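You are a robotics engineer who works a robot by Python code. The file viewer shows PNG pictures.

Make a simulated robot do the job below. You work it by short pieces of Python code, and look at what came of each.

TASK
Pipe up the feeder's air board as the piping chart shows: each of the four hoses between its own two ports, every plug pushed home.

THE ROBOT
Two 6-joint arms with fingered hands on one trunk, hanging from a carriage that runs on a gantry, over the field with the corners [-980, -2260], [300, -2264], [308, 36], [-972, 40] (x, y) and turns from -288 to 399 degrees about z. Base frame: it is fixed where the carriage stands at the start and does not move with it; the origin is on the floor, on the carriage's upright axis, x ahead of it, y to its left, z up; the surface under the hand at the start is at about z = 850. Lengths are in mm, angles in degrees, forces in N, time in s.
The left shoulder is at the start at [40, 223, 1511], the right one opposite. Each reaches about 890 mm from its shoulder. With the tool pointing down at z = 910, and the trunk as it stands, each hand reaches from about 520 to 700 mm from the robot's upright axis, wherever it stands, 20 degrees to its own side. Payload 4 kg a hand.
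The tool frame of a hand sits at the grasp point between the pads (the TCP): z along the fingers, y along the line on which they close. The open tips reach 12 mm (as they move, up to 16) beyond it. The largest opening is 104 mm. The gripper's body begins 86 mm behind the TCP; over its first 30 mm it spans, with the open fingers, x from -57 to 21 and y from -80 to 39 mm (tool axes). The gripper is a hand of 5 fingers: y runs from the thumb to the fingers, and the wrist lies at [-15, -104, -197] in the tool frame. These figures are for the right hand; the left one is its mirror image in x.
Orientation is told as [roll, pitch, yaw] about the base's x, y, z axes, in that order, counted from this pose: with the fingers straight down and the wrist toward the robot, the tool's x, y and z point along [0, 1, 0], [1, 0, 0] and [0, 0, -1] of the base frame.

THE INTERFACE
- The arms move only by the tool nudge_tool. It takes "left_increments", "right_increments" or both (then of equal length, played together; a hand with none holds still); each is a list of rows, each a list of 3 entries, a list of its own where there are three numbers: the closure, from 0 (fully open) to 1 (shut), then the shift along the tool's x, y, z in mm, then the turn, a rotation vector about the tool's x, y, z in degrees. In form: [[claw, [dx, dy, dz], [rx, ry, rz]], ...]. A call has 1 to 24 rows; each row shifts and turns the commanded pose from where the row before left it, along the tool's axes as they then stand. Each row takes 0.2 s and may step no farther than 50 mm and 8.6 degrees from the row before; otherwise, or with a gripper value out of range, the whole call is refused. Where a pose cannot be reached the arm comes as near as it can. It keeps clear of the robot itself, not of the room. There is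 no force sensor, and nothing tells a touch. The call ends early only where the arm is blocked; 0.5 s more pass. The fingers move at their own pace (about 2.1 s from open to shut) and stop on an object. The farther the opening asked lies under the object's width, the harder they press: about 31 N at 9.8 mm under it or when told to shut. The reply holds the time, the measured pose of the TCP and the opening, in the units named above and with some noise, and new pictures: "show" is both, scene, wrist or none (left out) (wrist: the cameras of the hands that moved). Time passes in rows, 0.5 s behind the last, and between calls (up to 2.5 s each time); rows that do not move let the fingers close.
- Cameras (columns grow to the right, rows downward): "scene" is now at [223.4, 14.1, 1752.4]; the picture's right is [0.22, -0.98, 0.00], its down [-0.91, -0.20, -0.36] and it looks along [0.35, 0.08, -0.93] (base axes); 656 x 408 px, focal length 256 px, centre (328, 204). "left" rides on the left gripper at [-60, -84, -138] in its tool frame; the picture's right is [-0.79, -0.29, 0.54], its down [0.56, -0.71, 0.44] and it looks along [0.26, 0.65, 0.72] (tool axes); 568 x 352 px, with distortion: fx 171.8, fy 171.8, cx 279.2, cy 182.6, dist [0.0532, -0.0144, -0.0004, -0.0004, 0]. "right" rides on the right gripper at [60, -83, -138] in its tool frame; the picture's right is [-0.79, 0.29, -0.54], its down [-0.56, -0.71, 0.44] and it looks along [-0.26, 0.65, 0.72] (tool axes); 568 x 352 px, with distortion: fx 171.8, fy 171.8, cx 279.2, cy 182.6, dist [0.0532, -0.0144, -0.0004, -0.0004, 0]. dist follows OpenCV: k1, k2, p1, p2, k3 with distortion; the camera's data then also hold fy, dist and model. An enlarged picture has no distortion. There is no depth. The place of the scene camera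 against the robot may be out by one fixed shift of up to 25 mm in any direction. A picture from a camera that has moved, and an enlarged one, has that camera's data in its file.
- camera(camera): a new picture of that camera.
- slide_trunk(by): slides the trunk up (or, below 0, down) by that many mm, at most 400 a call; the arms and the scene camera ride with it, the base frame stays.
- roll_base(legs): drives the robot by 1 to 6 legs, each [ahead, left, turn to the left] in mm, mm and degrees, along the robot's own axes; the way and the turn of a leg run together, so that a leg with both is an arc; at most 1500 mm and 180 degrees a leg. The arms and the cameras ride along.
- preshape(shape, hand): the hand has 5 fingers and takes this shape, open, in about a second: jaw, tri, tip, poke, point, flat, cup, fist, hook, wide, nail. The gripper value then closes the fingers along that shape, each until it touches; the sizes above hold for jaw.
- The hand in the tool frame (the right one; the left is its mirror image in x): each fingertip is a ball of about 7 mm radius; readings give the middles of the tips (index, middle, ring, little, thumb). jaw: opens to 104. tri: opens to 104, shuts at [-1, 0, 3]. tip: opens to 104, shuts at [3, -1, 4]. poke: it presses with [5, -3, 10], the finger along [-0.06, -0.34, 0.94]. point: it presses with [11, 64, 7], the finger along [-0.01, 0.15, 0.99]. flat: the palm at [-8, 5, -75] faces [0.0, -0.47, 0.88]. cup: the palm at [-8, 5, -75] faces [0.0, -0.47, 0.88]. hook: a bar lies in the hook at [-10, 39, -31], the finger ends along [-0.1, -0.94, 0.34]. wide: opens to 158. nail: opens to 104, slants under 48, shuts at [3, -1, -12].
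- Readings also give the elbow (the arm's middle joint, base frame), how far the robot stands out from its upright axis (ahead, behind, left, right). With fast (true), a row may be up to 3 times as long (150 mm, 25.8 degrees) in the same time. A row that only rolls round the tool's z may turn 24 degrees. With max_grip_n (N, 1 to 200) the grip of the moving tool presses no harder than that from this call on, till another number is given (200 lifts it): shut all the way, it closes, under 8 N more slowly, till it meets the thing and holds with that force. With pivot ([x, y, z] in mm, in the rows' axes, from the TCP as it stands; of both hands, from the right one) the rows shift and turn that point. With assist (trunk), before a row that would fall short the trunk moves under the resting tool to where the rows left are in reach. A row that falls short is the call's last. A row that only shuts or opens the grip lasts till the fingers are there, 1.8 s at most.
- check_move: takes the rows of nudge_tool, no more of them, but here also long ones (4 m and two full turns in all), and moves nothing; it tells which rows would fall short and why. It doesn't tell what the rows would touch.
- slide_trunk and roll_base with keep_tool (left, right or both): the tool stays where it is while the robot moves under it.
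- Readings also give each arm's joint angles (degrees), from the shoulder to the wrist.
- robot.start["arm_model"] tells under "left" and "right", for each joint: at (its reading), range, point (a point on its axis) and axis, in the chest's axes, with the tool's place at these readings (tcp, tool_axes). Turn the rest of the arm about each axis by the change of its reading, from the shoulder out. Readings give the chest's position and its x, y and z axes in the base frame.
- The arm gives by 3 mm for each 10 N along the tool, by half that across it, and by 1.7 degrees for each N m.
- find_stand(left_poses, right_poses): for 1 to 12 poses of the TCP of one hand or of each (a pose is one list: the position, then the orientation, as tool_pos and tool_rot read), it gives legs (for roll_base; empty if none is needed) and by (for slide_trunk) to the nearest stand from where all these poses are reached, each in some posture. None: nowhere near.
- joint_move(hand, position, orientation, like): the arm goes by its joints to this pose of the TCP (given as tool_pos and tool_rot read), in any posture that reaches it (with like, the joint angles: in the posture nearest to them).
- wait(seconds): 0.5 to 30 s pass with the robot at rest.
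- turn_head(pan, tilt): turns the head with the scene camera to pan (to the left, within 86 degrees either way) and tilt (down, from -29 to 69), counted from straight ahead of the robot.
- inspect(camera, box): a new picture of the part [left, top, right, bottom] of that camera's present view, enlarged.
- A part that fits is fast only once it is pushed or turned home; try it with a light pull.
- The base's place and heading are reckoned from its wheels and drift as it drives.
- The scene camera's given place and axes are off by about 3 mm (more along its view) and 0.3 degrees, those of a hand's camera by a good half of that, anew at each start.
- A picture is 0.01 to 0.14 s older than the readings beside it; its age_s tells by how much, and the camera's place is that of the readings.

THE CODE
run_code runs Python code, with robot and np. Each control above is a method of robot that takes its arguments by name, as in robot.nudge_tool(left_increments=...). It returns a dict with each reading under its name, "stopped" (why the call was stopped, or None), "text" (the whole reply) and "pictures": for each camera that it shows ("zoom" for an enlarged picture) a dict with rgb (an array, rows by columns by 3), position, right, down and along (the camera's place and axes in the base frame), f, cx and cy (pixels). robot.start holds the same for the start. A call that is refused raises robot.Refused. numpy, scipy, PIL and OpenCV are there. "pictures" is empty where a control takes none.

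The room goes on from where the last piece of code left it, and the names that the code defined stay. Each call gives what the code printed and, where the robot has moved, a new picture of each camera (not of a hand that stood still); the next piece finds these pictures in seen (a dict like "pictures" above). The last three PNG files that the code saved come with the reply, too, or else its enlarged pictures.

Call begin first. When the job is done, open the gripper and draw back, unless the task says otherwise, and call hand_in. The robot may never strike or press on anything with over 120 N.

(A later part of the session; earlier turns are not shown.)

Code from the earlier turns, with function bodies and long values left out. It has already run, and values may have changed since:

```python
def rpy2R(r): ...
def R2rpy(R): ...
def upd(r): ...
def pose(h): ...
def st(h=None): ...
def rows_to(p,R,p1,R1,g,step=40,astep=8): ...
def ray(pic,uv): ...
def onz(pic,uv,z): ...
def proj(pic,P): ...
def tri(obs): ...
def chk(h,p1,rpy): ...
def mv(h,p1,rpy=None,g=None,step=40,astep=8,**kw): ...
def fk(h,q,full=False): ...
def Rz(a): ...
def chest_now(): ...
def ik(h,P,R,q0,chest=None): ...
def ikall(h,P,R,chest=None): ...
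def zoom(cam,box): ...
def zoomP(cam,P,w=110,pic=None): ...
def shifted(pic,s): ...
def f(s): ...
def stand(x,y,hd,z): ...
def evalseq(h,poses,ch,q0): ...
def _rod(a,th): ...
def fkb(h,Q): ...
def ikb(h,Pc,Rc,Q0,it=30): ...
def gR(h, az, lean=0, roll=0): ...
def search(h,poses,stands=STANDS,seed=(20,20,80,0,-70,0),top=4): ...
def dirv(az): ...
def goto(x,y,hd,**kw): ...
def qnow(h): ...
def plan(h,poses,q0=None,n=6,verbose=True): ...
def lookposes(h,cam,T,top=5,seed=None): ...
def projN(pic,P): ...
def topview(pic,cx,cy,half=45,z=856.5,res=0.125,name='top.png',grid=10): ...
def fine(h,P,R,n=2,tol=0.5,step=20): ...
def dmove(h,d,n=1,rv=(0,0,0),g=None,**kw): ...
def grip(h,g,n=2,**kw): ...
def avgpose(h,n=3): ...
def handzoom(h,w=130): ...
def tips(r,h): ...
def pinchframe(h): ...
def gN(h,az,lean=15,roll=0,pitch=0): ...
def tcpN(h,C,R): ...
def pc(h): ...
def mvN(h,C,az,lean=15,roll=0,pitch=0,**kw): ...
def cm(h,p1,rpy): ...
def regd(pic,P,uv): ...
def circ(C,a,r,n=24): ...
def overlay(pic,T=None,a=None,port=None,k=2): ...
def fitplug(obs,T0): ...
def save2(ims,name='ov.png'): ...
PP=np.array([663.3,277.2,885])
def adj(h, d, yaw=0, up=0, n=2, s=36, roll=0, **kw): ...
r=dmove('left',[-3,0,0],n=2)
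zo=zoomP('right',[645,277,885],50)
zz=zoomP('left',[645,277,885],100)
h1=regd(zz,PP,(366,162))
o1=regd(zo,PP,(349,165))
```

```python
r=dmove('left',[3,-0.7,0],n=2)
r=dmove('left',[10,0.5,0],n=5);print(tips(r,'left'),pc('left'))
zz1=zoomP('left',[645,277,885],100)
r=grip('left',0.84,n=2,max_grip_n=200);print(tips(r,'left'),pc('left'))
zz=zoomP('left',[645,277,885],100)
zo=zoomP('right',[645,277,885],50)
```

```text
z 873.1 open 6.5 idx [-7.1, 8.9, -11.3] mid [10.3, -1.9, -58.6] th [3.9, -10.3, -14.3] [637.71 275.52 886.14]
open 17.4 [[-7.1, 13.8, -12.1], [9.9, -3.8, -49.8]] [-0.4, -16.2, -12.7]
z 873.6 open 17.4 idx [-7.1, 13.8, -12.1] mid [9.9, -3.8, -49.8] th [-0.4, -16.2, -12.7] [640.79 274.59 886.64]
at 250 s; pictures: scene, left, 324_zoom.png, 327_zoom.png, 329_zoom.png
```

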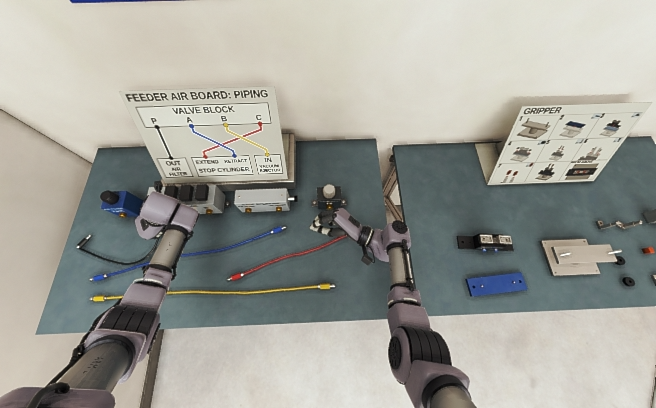

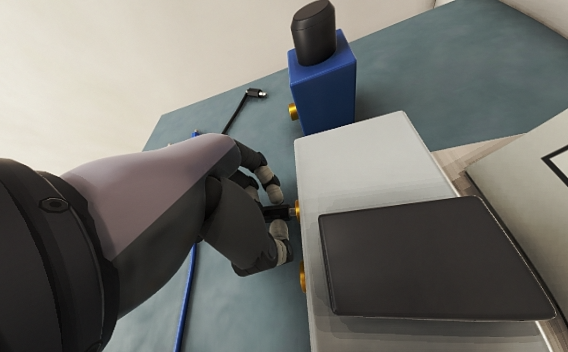

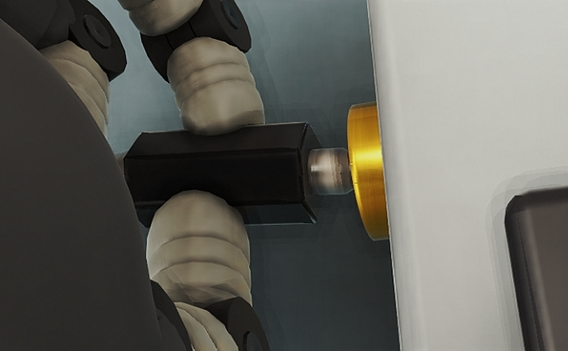

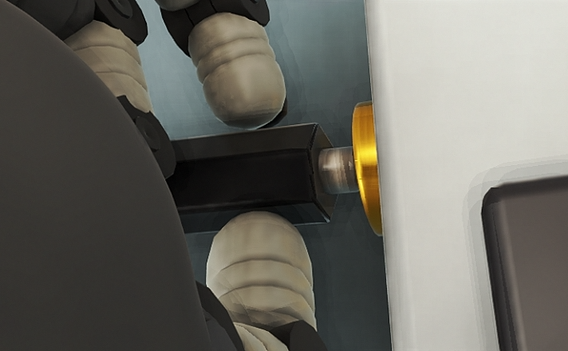

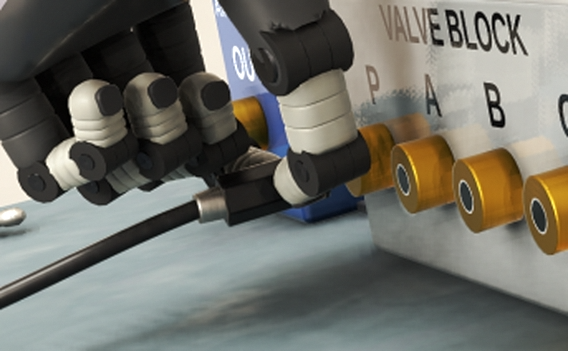

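```python
r=grip('left',0.79,n=2)
r=dmove('left',[-27,0.5,-1.0],n=6);print(tips(r,'left'),pc('left'))
zz1=zoomP('left',[635,277,885],110)
r=grip('left',1.0,n=3,max_grip_n=12);print(tips(r,'left'),pc('left'))
zz=zoomP('left',[635,277,885],110)
zo=zoomP('right',[635,277,885],50)
```

```text
open 21.9 [[-7.2, 17.9, -11.9], [10.4, -4.1, -48.3]] [-1.1, -19.2, -13.1]
z 874.8 open 21.9 idx [-7.2, 17.9, -11.9] mid [10.4, -4.1, -48.3] th [-1.1, -19.2, -13.1] [613.89 276.29 887.84]
open 0.1 [[-6.0, 4.6, -10.6], [10.0, -3.6, -50.9]] [-1.3, -10.5, -12.5]
z 874.8 open 0.1 idx [-6.0, 4.6, -10.6] mid [10.0, -3.6, -50.9] th [-1.3, -10.5, -12.5] [614.19 276.19 887.84]
at 257 s; pictures: scene, left, 334_zoom.png, 337_zoom.png, 339_zoom.png
```

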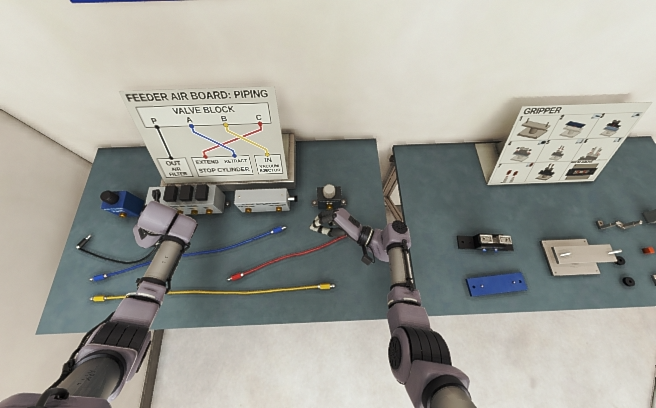

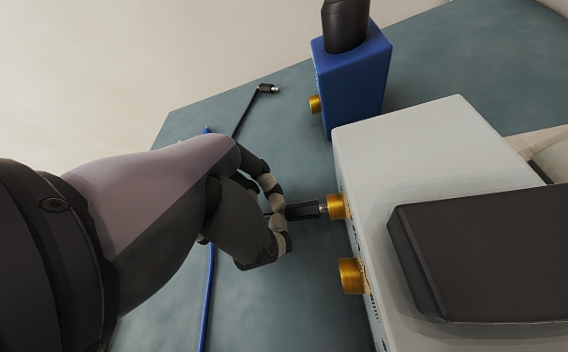

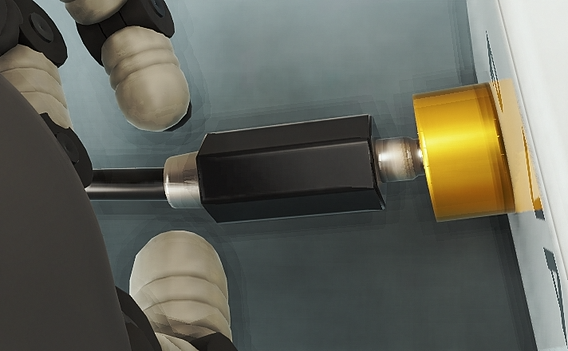

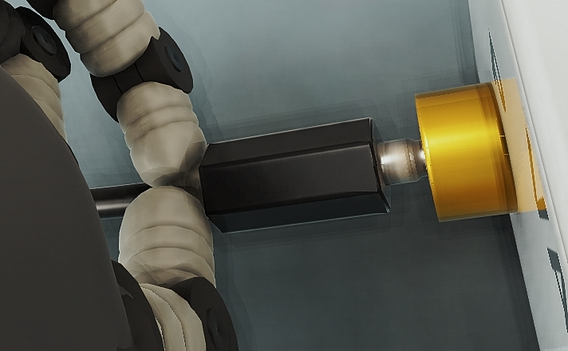

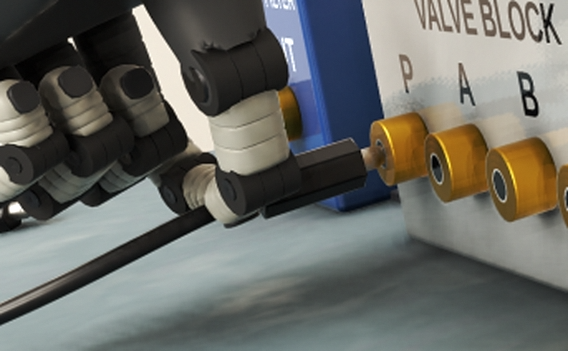

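```python
r=grip('left',0.8,n=2,max_grip_n=200)
r=dmove('left',[0,0,-6.0],n=3);print(tips(r,'left'),pc('left'))
zz1=zoomP('left',[635,277,885],110)
r=grip('left',1.0,n=3,max_grip_n=12);print(tips(r,'left'),pc('left'))
zz=zoomP('left',[635,277,885],110)
zo=zoomP('right',[635,277,885],50)
```

```text
open 20.8 [[-7.3, 17.1, -12.6], [9.4, -3.1, -47.1]] [-0.8, -19.1, -13.6]
z 868.7 open 20.7 idx [-7.3, 17.1, -12.6] mid [9.4, -3.1, -47.1] th [-0.8, -19.1, -13.6] [613.5  275.23 881.74]
open 1.1 [[-6.3, 5.0, -11.2], [9.6, -2.7, -53.1]] [-0.7, -11.9, -12.5]
z 868.9 open 1.1 idx [-6.3, 5.0, -11.2] mid [9.6, -2.7, -53.1] th [-0.7, -11.9, -12.5] [613.2  275.41 881.94]
at 264 s; pictures: scene, left, 344_zoom.png, 347_zoom.png, 349_zoom.png
```

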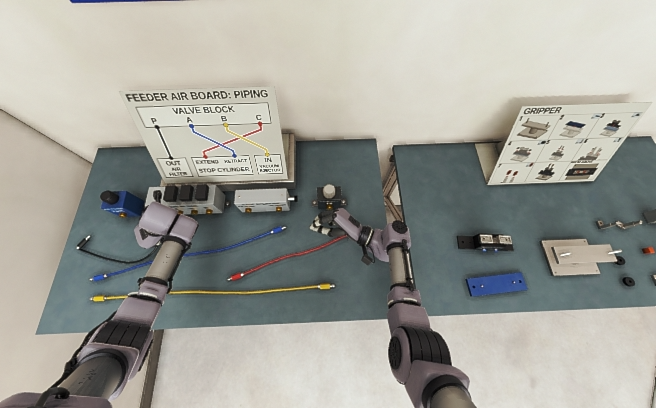

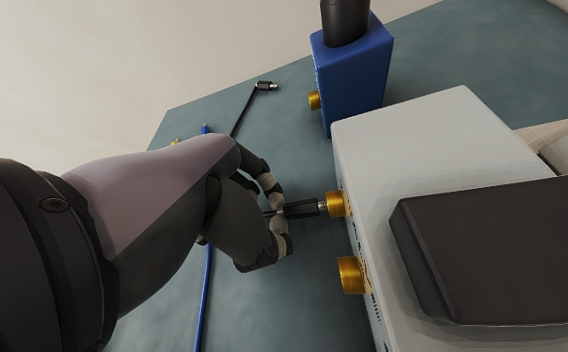

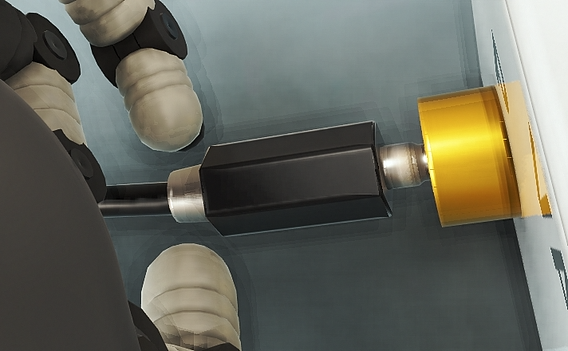

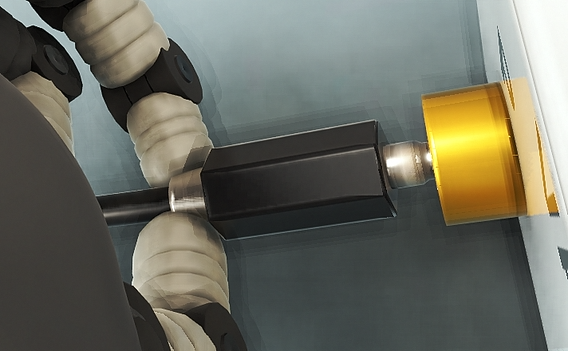

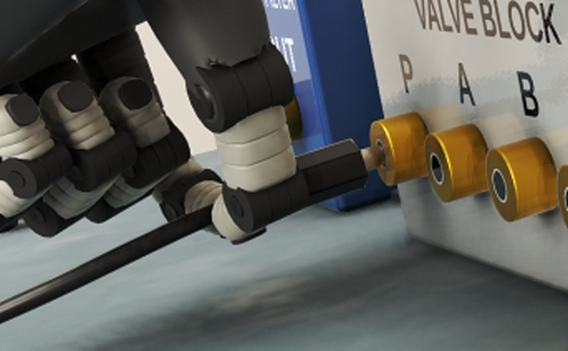

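```python
h1=regd(zz,PP,(431.5,160));o1=regd(zo,PP,(380,153))
T,a=fitplug([(h1,16,(387,168)),(h1,46,(212,193)),(h1,53,(173,194)),(o1,16,(360,165))],PP+[8,0,0])
print(T-PP)
save2([overlay(h1,T,a,PP),overlay(o1,T,a,PP)])
```

```text
tip [672.42 277.36 882.79] yaw -1.1 up -1.0 res [ 0.7  0.3 -0.1 -0.9  0.1  0.7 -1.  -0. ]
[ 9.12  0.16 -2.21]
at 264 s; pictures: ov.png
```

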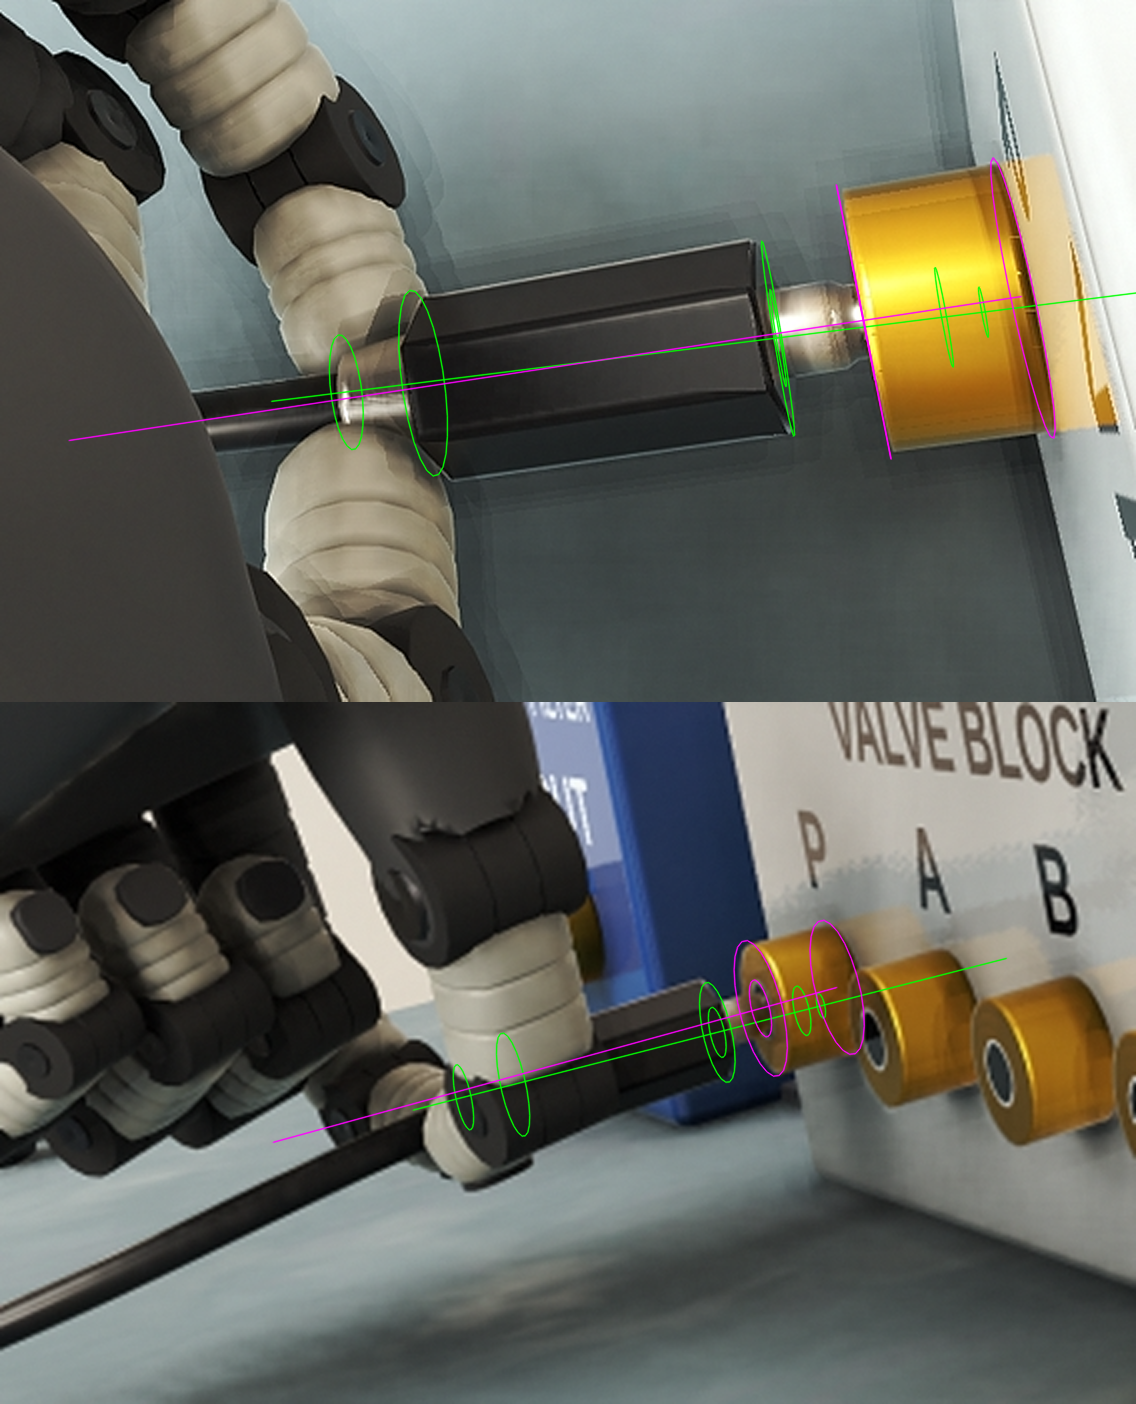

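```python
r=grip('left',1.0,n=2,max_grip_n=25)
r=dmove('left',[1,-1.2,3.2],n=2);print(tips(r,'left'),pc('left'))
r=dmove('left',[7,0,0],n=4);print(tips(r,'left'),pc('left'))
zz1=zoomP('left',[640,277,885],110)
r=dmove('left',[6,0,0],n=3);print(tips(r,'left'),pc('left'))
zz=zoomP('left',[640,277,885],110)
zo=zoomP('right',[635,277,885],50)
```

```text
open 1.8 [[-6.3, 5.0, -11.2], [9.1, -2.2, -57.7]] [-0.6, -11.0, -13.0]
z 869.8 open 1.8 idx [-6.3, 5.0, -11.2] mid [9.7, -1.8, -58.3] th [-0.6, -11.0, -13.0] [614.9  273.41 882.84]
z 868.6 open 1.8 idx [-6.4, 4.5, -12.2] mid [9.7, -1.8, -58.3] th [-0.8, -10.0, -14.1] [617.31 274.39 881.64]
z 868.3 open 2.6 idx [-6.4, 4.5, -12.2] mid [9.7, -1.8, -58.3] th [-0.8, -10.0, -14.1] [620.04 274.3  881.34]
at 270 s; pictures: scene, left, 355_zoom.png, 358_zoom.png, 360_zoom.png
```

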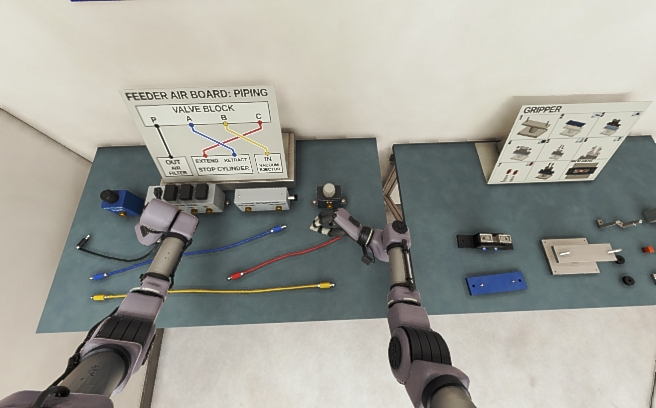

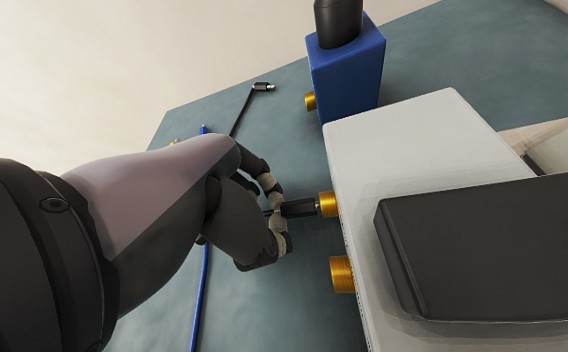

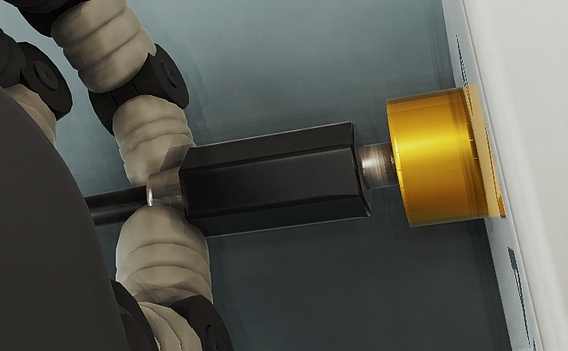

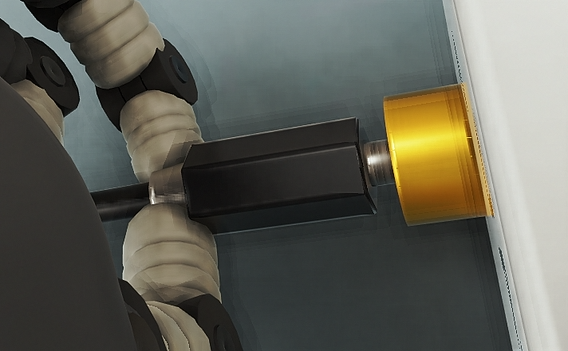

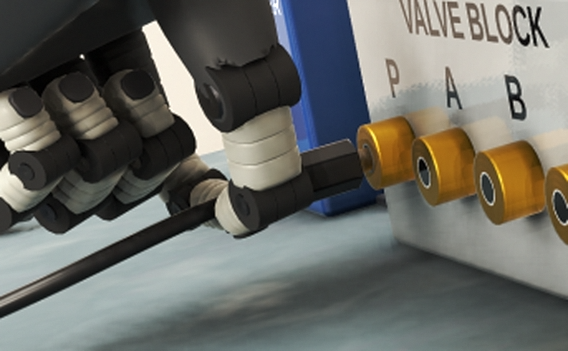

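```python
r=dmove('left',[2,0,3.5],n=3);print(tips(r,'left'),pc('left'),r['left_tool_rot'])
zz1=zoomP('left',[640,277,885],110)
r=dmove('left',[5,0,0.5],n=3);print(tips(r,'left'),pc('left'),r['left_tool_rot'])
zz=zoomP('left',[640,277,885],110)
zo=zoomP('right',[635,277,885],50)
```

```text
z 870.6 open 2.9 idx [-6.4, 4.5, -12.2] mid [9.7, -1.8, -58.3] th [-0.8, -10.0, -14.1] [623.31 274.29 883.64] [-12.8, 3.7, 108.6]
z 870.2 open 3.0 idx [-6.4, 4.5, -12.2] mid [9.7, -1.8, -58.3] th [-0.8, -10.0, -14.1] [624.19 274.4  883.23] [-12.5, 3.6, 108.7]
at 275 s; pictures: scene, left, 364_zoom.png, 367_zoom.png, 369_zoom.png
```

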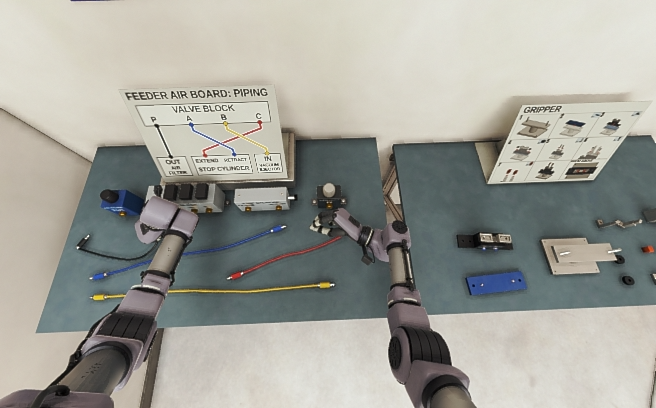

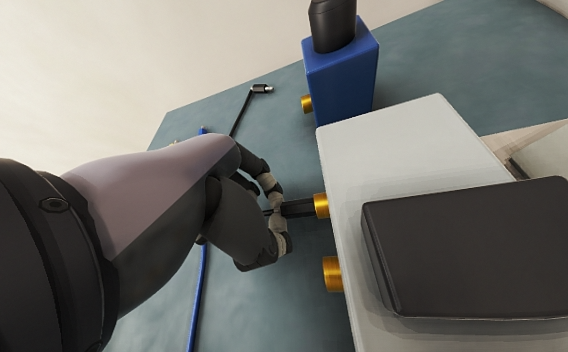

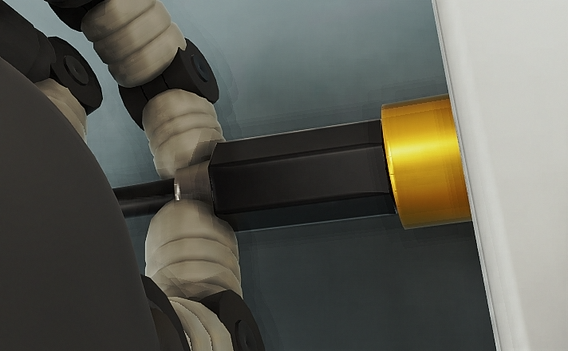

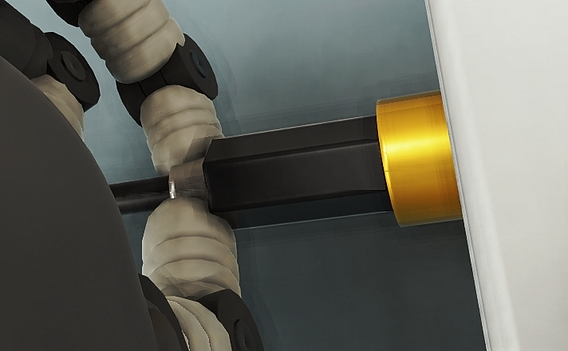

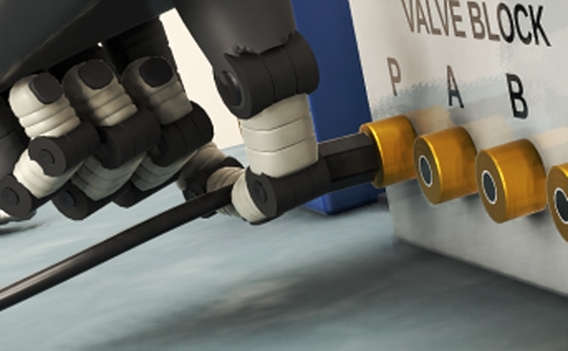

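```python
r=dmove('left',[-11,0,-2],n=5);print(tips(r,'left'),pc('left'))
r=grip('left',1.0,n=2,max_grip_n=8)
r=dmove('left',[-6,0,0],n=3);print(tips(r,'left'),pc('left'))
zz1=zoomP('left',[640,277,885],110)
r=grip('left',0.76,n=2,max_grip_n=200)
r=dmove('left',[-8,0,45],n=4);print(tips(r,'left'),pc('left'))
zz=zoomP('left',[640,277,885],110)
zo=zoomP('right',[635,277,885],50)
```

```text
z 871.6 open 2.5 idx [-6.4, 4.5, -12.2] mid [9.7, -1.8, -58.3] th [-2.2, -10.2, -14.4] [622.78 273.71 884.64]
open 1.0 [[-5.5, 6.1, -11.0], [9.7, -1.8, -58.3]] [-1.4, -10.7, -13.4]
z 872.9 open 0.7 idx [-5.8, 5.4, -10.7] mid [10.3, -1.9, -56.8] th [-1.4, -11.7, -12.2] [620.66 273.8  885.95]
open 25.5 [[-8.7, 19.1, -11.8], [11.2, -3.7, -47.4]] [-1.5, -21.1, -12.2]
z 918.0 open 25.6 idx [-8.7, 19.1, -11.8] mid [11.2, -3.7, -47.4] th [-0.1, -20.5, -13.8] [611.49 272.28 931.04]
at 283 s; pictures: scene, right, left, 375_zoom.png, 379_zoom.png, 381_zoom.png
```

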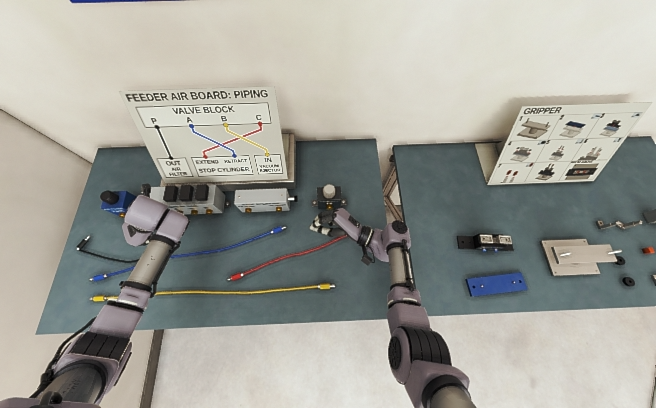

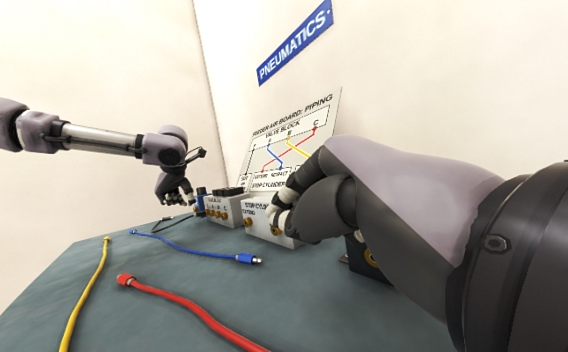

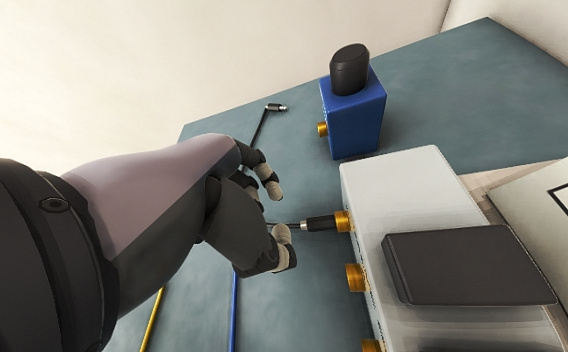

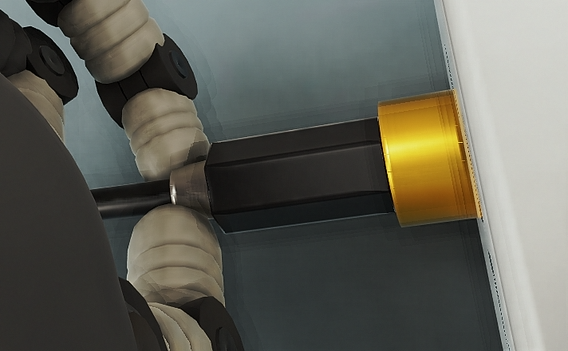

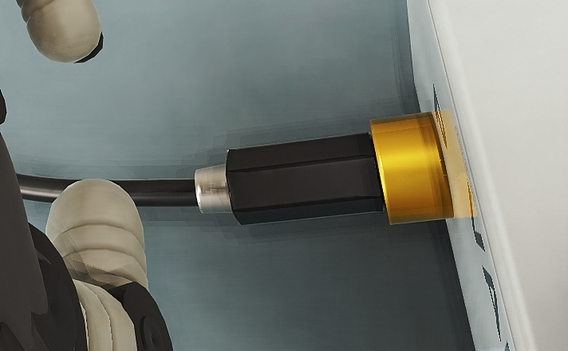

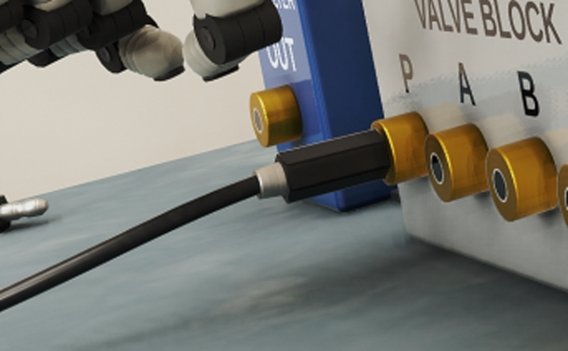

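```python
r=dmove('left',[-40,0,70],n=3)
zz=zoomP('left',[560,540,857],110)
zs=zoomP('scene',[520,480,857],130)
ST=np.array([(x,y,hd,z) for x in (100,150,200,250,290) for y in (30,-50,-130,-200) for hd in (-20,-10,0,10,20) for z in (1350,1400,1450,1500)],float)
def NP(h,C,az,lean=15,roll=0):
    R=gN(h,az,lean,roll);return tcpN(h,C,R),R
M,QS=search('left',[NP('left',[648,418,885],0),NP('left',[590,418,885],0),NP('left',[560,560,900],-10),NP('left',[560,560,858],-10)],ST,top=14)
```

```text
[ 290. -200.    0. 1450.] 47.2 [[-6, 32, 74, -4, -67, 116], [-19, 36, 83, -1, -66, 123], [-19, 50, 63, 17, -40, 106], [-9, 43, 49, 13, -34, 100]]
    [ 290. -130.    0. 1500.] 44.1 [[-5, 21, 70, -16, -64, 120], [-16, 24, 79, -14, -64, 124], [-18, 40, 66, 3, -43, 113], [-10, 35, 51, -2, -35, 110]]
    [ 250. -130.    0. 1500.] 42.2 [[3, 19, 62, -18, -63, 118], [-8, 22, 73, -15, -64, 121], [-10, 38, 60, 3, -44, 108], [-1, 33, 44, -3, -35, 106]]
    [ 200. -130.    0. 1450.] 42.0 [[9, 20, 65, -17, -71, 113], [-2, 23, 77, -13, -73, 116], [-5, 40, 66, 6, -54, 104], [1, 35, 54, 1, -46, 102]]
    [ 200.  -50.  -10. 1500.] 41.8 [[-2, 19, 68, -18, -71, 127], [-12, 20, 79, -17, -72, 130], [-22, 39, 73, 0, -53, 125], [-15, 33, 60, -5, -45, 123]]
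    [ 150. -130.  -10. 1450.] 41.7 [[6, 28, 62, -8, -71, 120], [-7, 31, 76, -4, -73, 125], [-14, 47, 63, 13, -50, 113], [-5, 41, 49, 8, -43, 109]]
    [ 250. -130.    0. 1450.] 41.5 [[-1, 22, 76, -14, -73, 115], [-12, 26, 86, -11, -73, 120], [-18, 45, 75, 9, -52, 112], [-11, 39, 63, 4, -46, 108]]
    [ 150. -200.  -10. 1400.] 41.0 [[5, 38, 64, 3, -71, 116], [-11, 44, 78, 9, -73, 124], [-13, 56, 58, 26, -47, 105], [-1, 49, 43, 20, -41, 98]]
    [ 150.  -50.  -10. 1500.] 40.8 [[9, 18, 56, -19, -68, 126], [-3, 19, 70, -17, -71, 128], [-11, 36, 65, 0, -53, 118], [-4, 32, 51, -6, -45, 118]]
    [ 250. -200.   10. 1400.] 40.6 [[14, 20, 68, -15, -72, 101], [3, 25, 81, -10, -74, 104], [7, 41, 63, 10, -55, 86], [12, 36, 51, 6, -47, 85]]
    [ 290. -200.   10. 1400.] 40.3 [[6, 24, 77, -11, -74, 102], [-5, 29, 88, -6, -75, 107], [-3, 46, 70, 14, -54, 92], [2, 40, 59, 10, -47, 89]]
    [ 250. -200.    0. 1400.] 40.2 [[-1, 34, 78, -2, -75, 113], [-15, 39, 89, 3, -74, 120], [-18, 55, 71, 22, -48, 107], [-10, 48, 60, 17, -44, 100]]
    [ 200. -200.    0. 1400.] 40.1 [[10, 29, 67, -7, -73, 108], [-3, 34, 80, -1, -75, 114], [-2, 49, 61, 18, -52, 96], [5, 43, 49, 13, -45, 92]]
    [ 290. -200.   10. 1450.] 39.2 [[8, 21, 65, -15, -65, 105], [-3, 25, 77, -11, -66, 108], [3, 39, 57, 9, -46, 88], [11, 35, 41, 5, -36, 85]]
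at 287 s; pictures: scene, left, 385_zoom.png, 387_zoom.png
```

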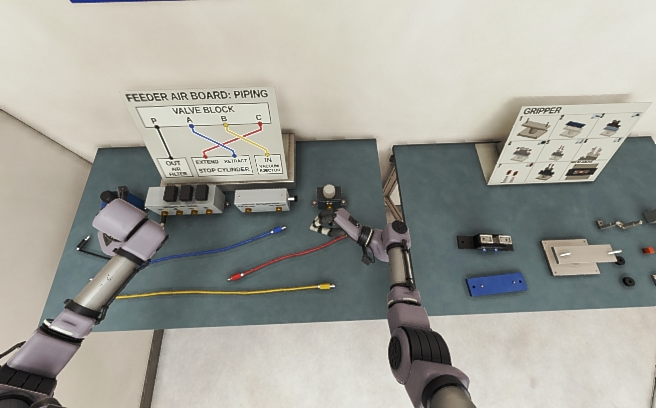

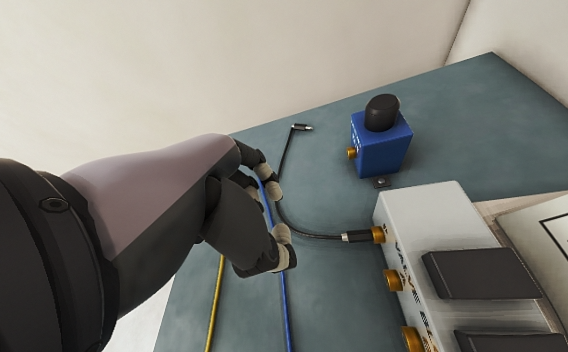

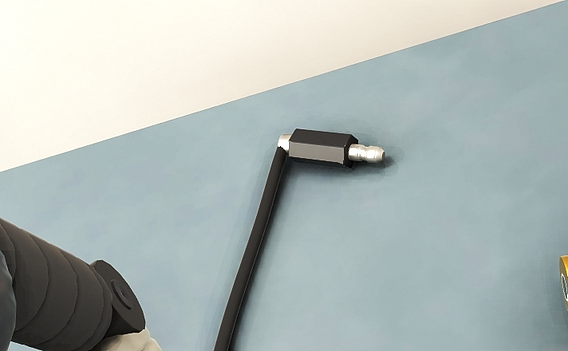

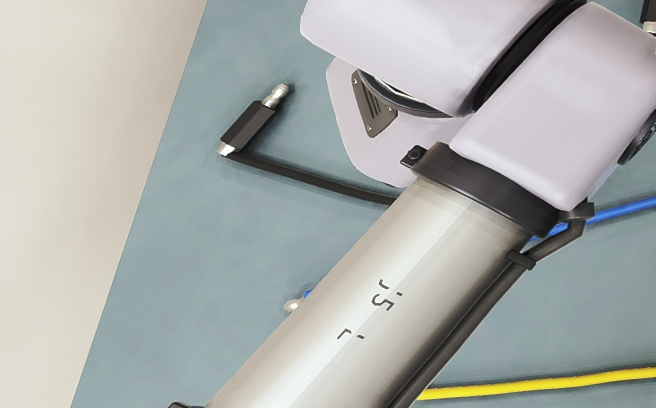

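```python
A=onz(zz,(384,155),856.7);B=onz(zz,(282,142),856.7);d=A-B;az=np.degrees(np.arctan2(d[1],d[0]));print(A,B,az,np.linalg.norm(d))
print('hose',onz(zz,(225,340),853.5))
if cm('right',[530,-250,1000],[60,-37,20]): r=mv('right',[530,-250,1000],[60,-37,20],step=25)
st('right')
r=goto(180,-110,-10)
C=A-30*dirv(az)
plan('left',[NP('left',[C[0],C[1],910],az),NP('left',[C[0],C[1],858],az),NP('left',[590,418,890],0),NP('left',[648,418,885],0)])
```

```text
[605.21 538.7  856.7 ] [558.62 566.81 856.7 ] -31.103193317423056 54.413311550686345
hose [526.13 455.96 853.5 ]
every row is in reach
right [530.5, -249.9, 999.4] [59.8, -36.8, 20.2] open 0.0 J [2.3, -10.8, 0.0, 80.9, 82.9, -77.5, -53.6] elb [175.5, -405.3, 1134.8]
base [132.5, -231.9, -14.8] chest [134.6, -231.9, 1471.5] t 289.9
left [571.5, 431.7, 988.4] [-12.9, 3.9, 113.4] open 25.5 J [-21.9, 46.3, 0.0, 103.5, 11.9, -93.9, 140.5] elb [244.1, 355.5, 1240.8]
right [577.4, -95.1, 1001.3] [60.0, -36.9, 25.3] open 0.0 J [2.4, -10.8, 0.0, 80.6, 83.1, -77.5, -53.7] elb [238.7, -279.6, 1133.8]
base [178.8, -112.1, -10.0] chest [180.1, -111.5, 1469.8] t 291.9
  plan [579.45 555.74 896.93] [-23.  49.  68.  15. -35. 102.] margin 30.9 elbow [ 244.  367. 1249.] wrist [ 494.  485. 1091.]
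  plan [579.45 555.74 844.93] [-11.  41.  52.  12. -28.  93.] margin 45.2 elbow [ 277.  327. 1209.] wrist [ 494.  485. 1039.]
  plan [589.13 419.29 876.93] [-12.  29.  80.  -6. -73. 128.] margin 41.9 elbow [ 255.  273. 1170.] wrist [ 552.  315. 1071.]
  plan [647.13 419.29 871.93] [  1.  26.  67.  -9. -71. 123.] margin 42.2 elbow [ 317.  246. 1162.] wrist [ 610.  315. 1066.]
at 292 s; pictures: scene, right, left
```

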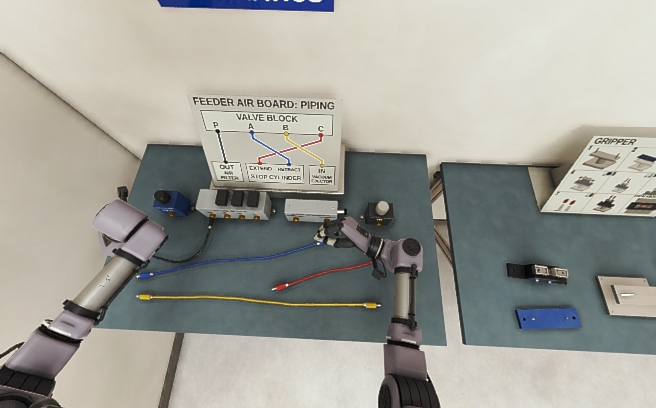

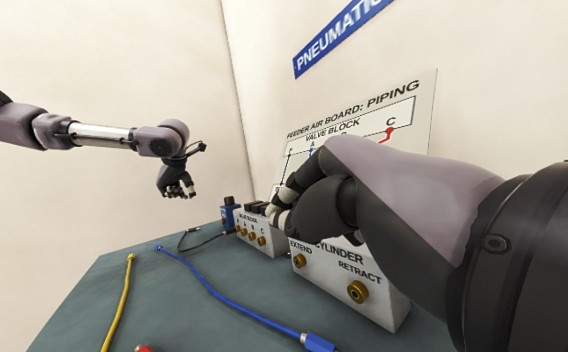

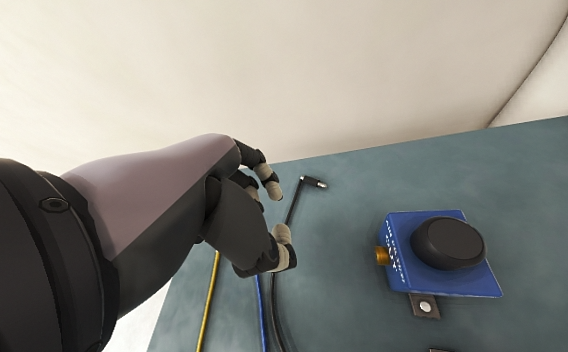

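```python
r=mvN('left',[C[0]-6*np.cos(np.radians(az)),C[1]+3,905],az,step=25,g=0.75);print(pc('left'))
zz=zoomP('left',A-25*dirv(az),130)
topview(zz,C[0],C[1])
```

```text
[574.2  555.9  904.86]
at 296 s; pictures: scene, left, top.png
```

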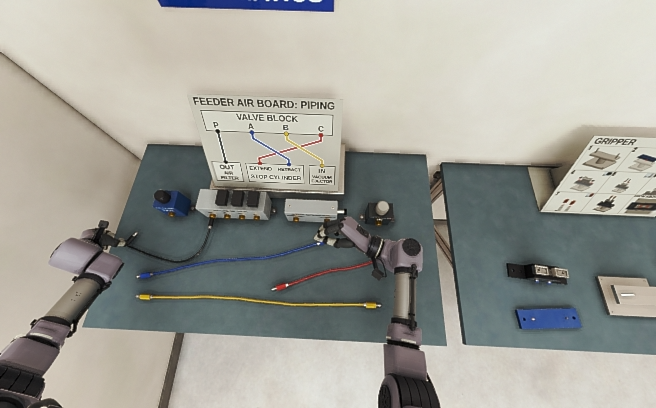

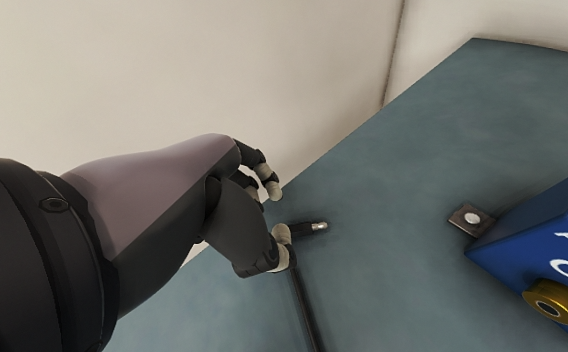

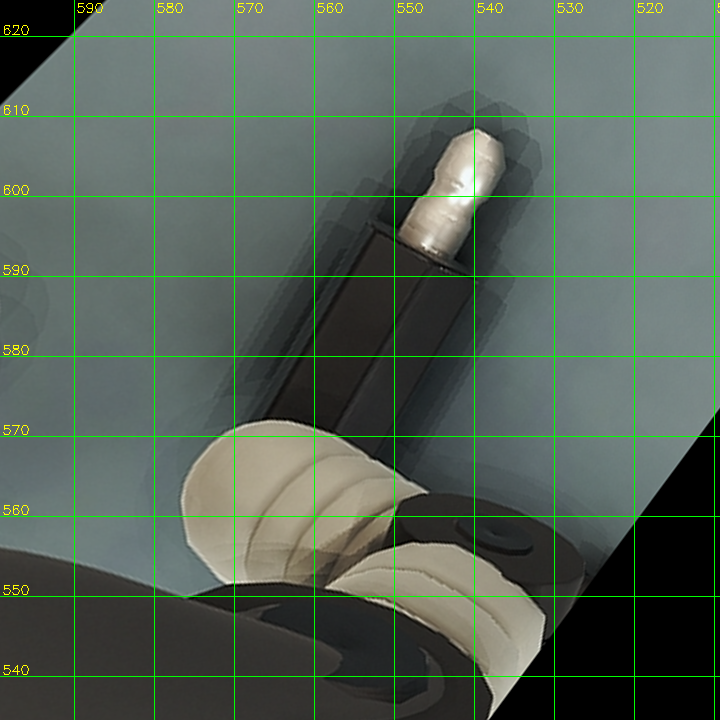

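```python
def pick(h,A,az,s=32,lean=15,lat=0,roll=0,zc=857.5):
    C=np.array([A[0],A[1],0])-s*dirv(az)+lat*dirv(az+90)
    mvN(h,[C[0],C[1],885],az,lean,roll,step=15,g=0.75,max_grip_n=200)
    mvN(h,[C[0],C[1],865],az,lean,roll,step=8);print(pc(h))
    r=dmove(h,np.array([C[0],C[1],zc])-pc(h),n=3);print(pc(h))
    z0=zoomP(h,pc(h)+12*dirv(az),130)
    r=grip(h,1.0,n=3,max_grip_n=5);print(tips(r,h),pc(h))
    r=dmove(h,[0,0,24],n=3);print(tips(r,h))
    r=grip(h,1.0,n=3,max_grip_n=12);print(tips(r,h))
    return zoomP(h,pc(h)+12*dirv(az),130)
A=np.array([607.5,538.3,856.7]);az=-28.5
zz=pick('left',A,az,s=31)
```

```text
[579.45 553.06 865.37]
[579.75 554.03 857.07]
open 11.8 [[-6.7, 9.9, -12.0], [9.8, -4.7, -53.7]] [0.1, -16.2, -14.3]
z 843.9 open 11.8 idx [-6.7, 9.9, -12.0] mid [9.8, -4.7, -53.7] th [0.1, -16.2, -14.3] [579.55 553.93 856.97]
z 867.9 open 10.2 idx [-6.7, 9.9, -12.0] mid [9.9, -2.4, -56.1] th [0.6, -14.8, -12.2]
open 7.6 [[-6.9, 9.1, -11.3], [10.1, -1.1, -58.9]] [0.6, -14.8, -12.2]
z 867.9 open 7.6 idx [-6.9, 9.1, -11.3] mid [10.1, -1.1, -58.9] th [0.6, -14.8, -12.2]
at 305 s; pictures: scene, left, 401_zoom.png, 406_zoom.png
```

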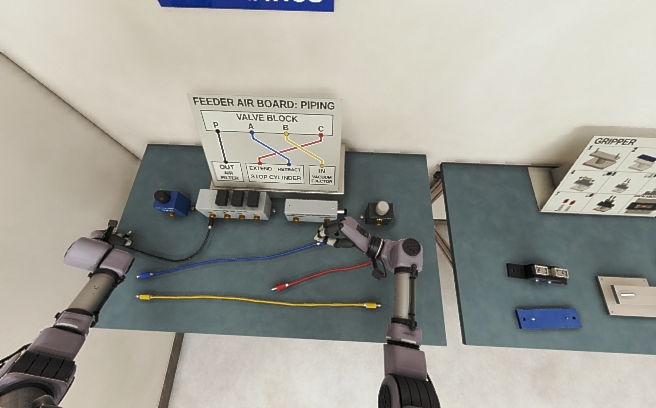

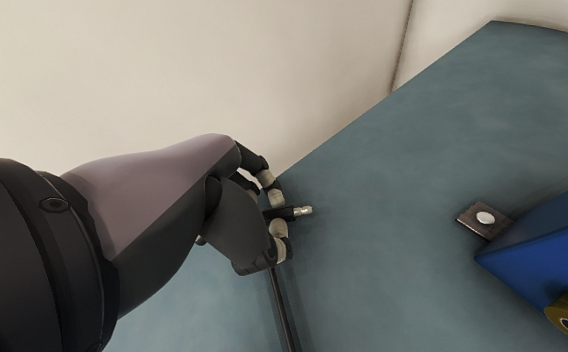

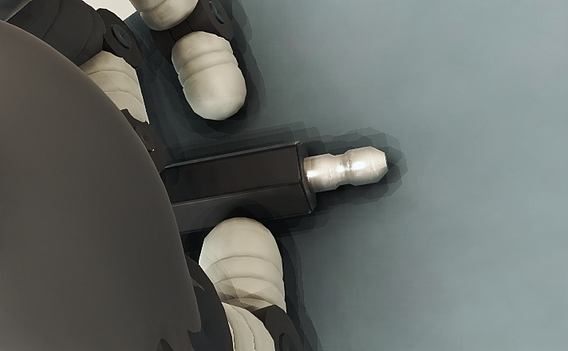

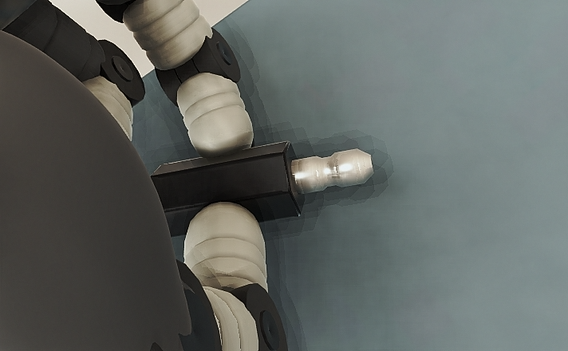

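```python
r=mvN('left',[575,520,895],-20,step=12,astep=4)
r=mvN('left',[580,450,895],-5,step=12,astep=4)
r=mvN('left',[610,418,886],0,step=10,astep=4);print(tips(r,'left'),pc('left'))
if cm('right',[580,-80,955],[60,-37,22]): r=mv('right',[580,-80,955],[60,-37,22],step=20)
PP=np.array([663.3,418.2,885])
zo=zoomP('right',PP-[25,0,0],55)
zz=zoomP('left',PP-[25,0,0],110)
```

```text
z 873.2 open 8.6 idx [-7.0, 9.2, -12.5] mid [9.9, -2.6, -57.8] th [0.6, -14.8, -12.2] [609.28 416.87 886.27]
every row is in reach
at 313 s; pictures: scene, right, left, 414_zoom.png, 416_zoom.png
```

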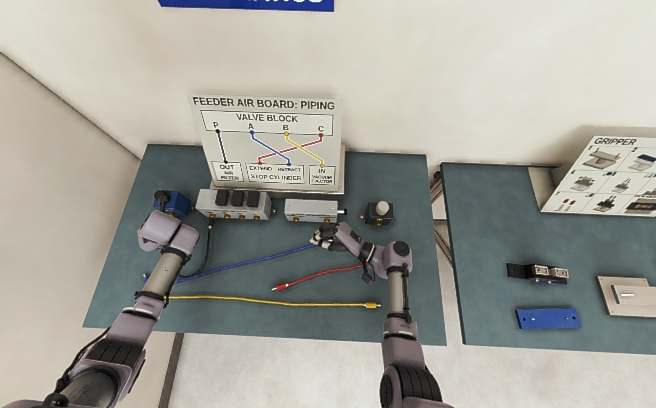

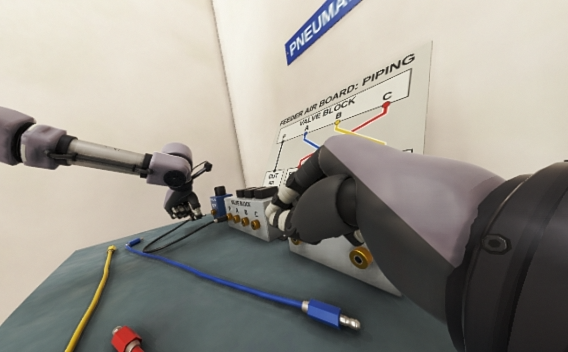

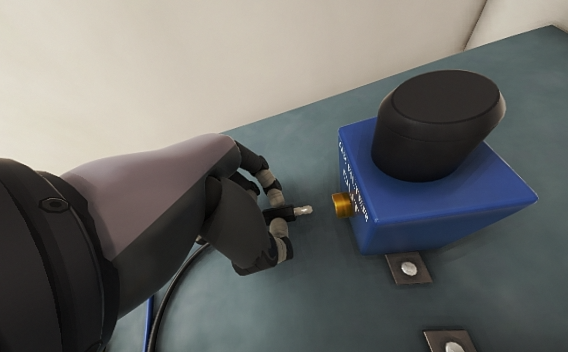

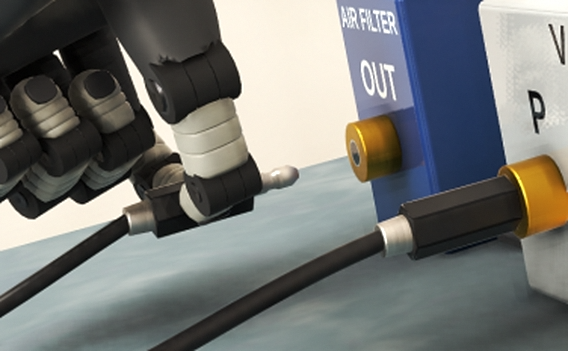

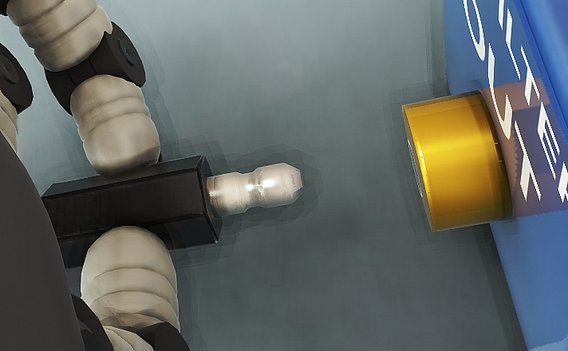

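```python
def meas(hp,ht,hf,hr,op,ot,orr,show=False,extra=()):
    h1=regd(zz,PP,hp);o1=regd(zo,PP,op)
    obs=[(h1,s,u) for s,u in ((0,ht),(16,hf),(46,hr)) if u is not None]+[(o1,s,u) for s,u in ((0,ot),(53,orr)) if u is not None]+[(o1,s,u) for s,u in extra]
    T,a=fitplug(obs,PP-[15,0,0]);print('rel',T-PP)
    if show: save2([overlay(h1,T,a,PP),overlay(o1,T,a,PP)])
    return T-PP,np.degrees(np.arctan2(a[1],a[0])),np.degrees(np.arcsin(a[2]))
e,yw,up=meas((417,168),(300,180),(215,196),(52,222),(356,152),(297,173),(128,221))
if np.hypot(e[1],e[2])<5:
    r=adj('left',[-e[0]-4.5,-e[1],-e[2]],yaw=-yw*0.8,up=-up*0.8,n=4,s=32);print(pc('left'))
    zo=zoomP('right',PP-[18,0,0],50)
    zz=zoomP('left',PP-[18,0,0],100)
```

```text
tip [644.12 420.98 882.84] yaw -1.3 up 0.1 res [ 0.3  0.1 -1.6 -0.2  1.1  0.2  0.5  0.1 -0.2 -0.3]
rel [-19.18   2.78  -2.16]
[625.37 415.02 889.28]
at 317 s; pictures: scene, left, 420_zoom.png, 422_zoom.png
```

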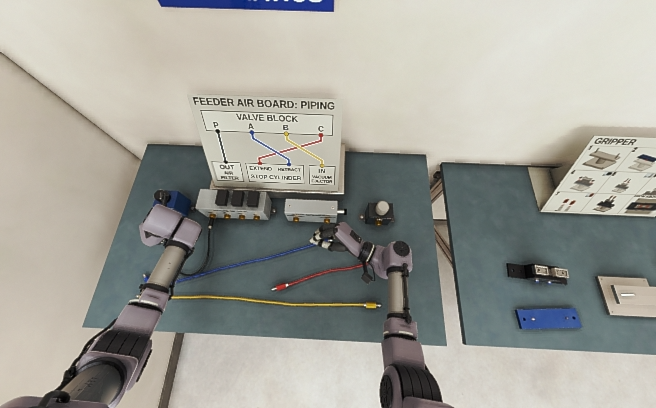

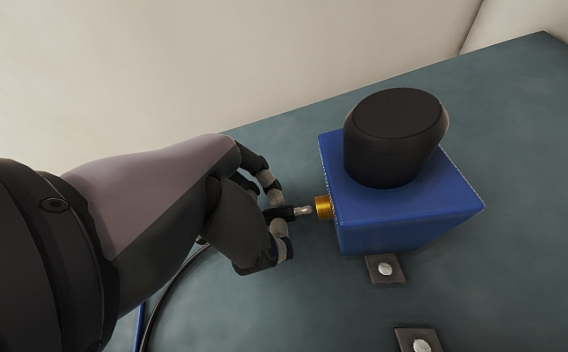

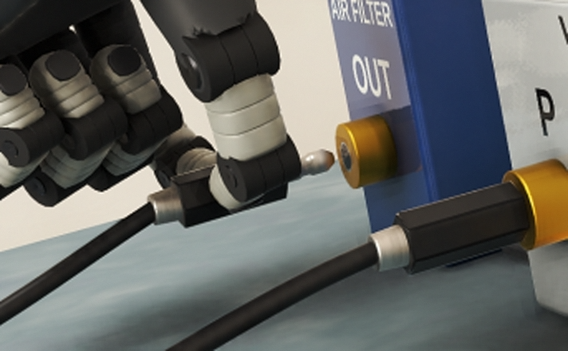

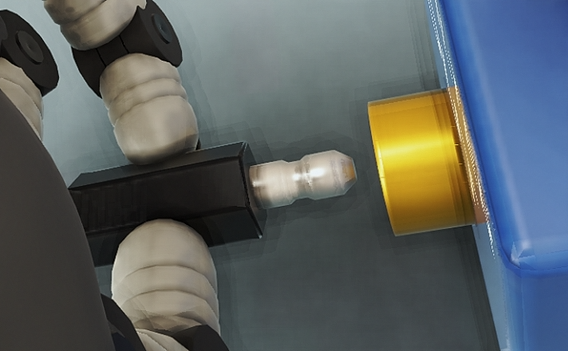

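```python
e,yw,up=meas((380.5,169),(354,169),(256,187),(76,217),(345,155),(333,157),(152,210))
if np.hypot(e[1],e[2])<2.5:
    r=grip('left',1.0,n=2,max_grip_n=20)
    r=dmove('left',[1,-e[1],-e[2]]);
    r=dmove('left',[-e[0]-1+7,0,0],n=5);print(tips(r,'left'),pc('left'))
    zz1=zoomP('left',PP-[18,0,0],100)
    r=dmove('left',[7,0,0],n=4);print(tips(r,'left'),pc('left'))
    zo=zoomP('right',PP-[18,0,0],50)
    zz=zoomP('left',PP-[18,0,0],100)
```

```text
tip [659.14 418.64 885.5 ] yaw -0.0 up 0.4 res [-0.3  0.3 -0.5  0.1  2.6  0.3 -1.2  0.  -0.8 -0.9]
rel [-4.16  0.44  0.5 ]
open 8.2 [[-7.0, 9.2, -12.5], [9.9, -2.3, -58.8]] [0.7, -13.4, -12.7]
z 875.8 open 7.7 idx [-7.0, 9.2, -12.5] mid [9.9, -2.3, -58.8] th [0.1, -13.6, -12.9] [634.03 413.97 888.87]
z 875.6 open 6.4 idx [-7.0, 9.2, -12.5] mid [9.9, -2.3, -58.8] th [1.4, -13.4, -12.8] [639.35 414.27 888.67]
at 324 s; pictures: scene, left, 428_zoom.png, 431_zoom.png, 433_zoom.png
```

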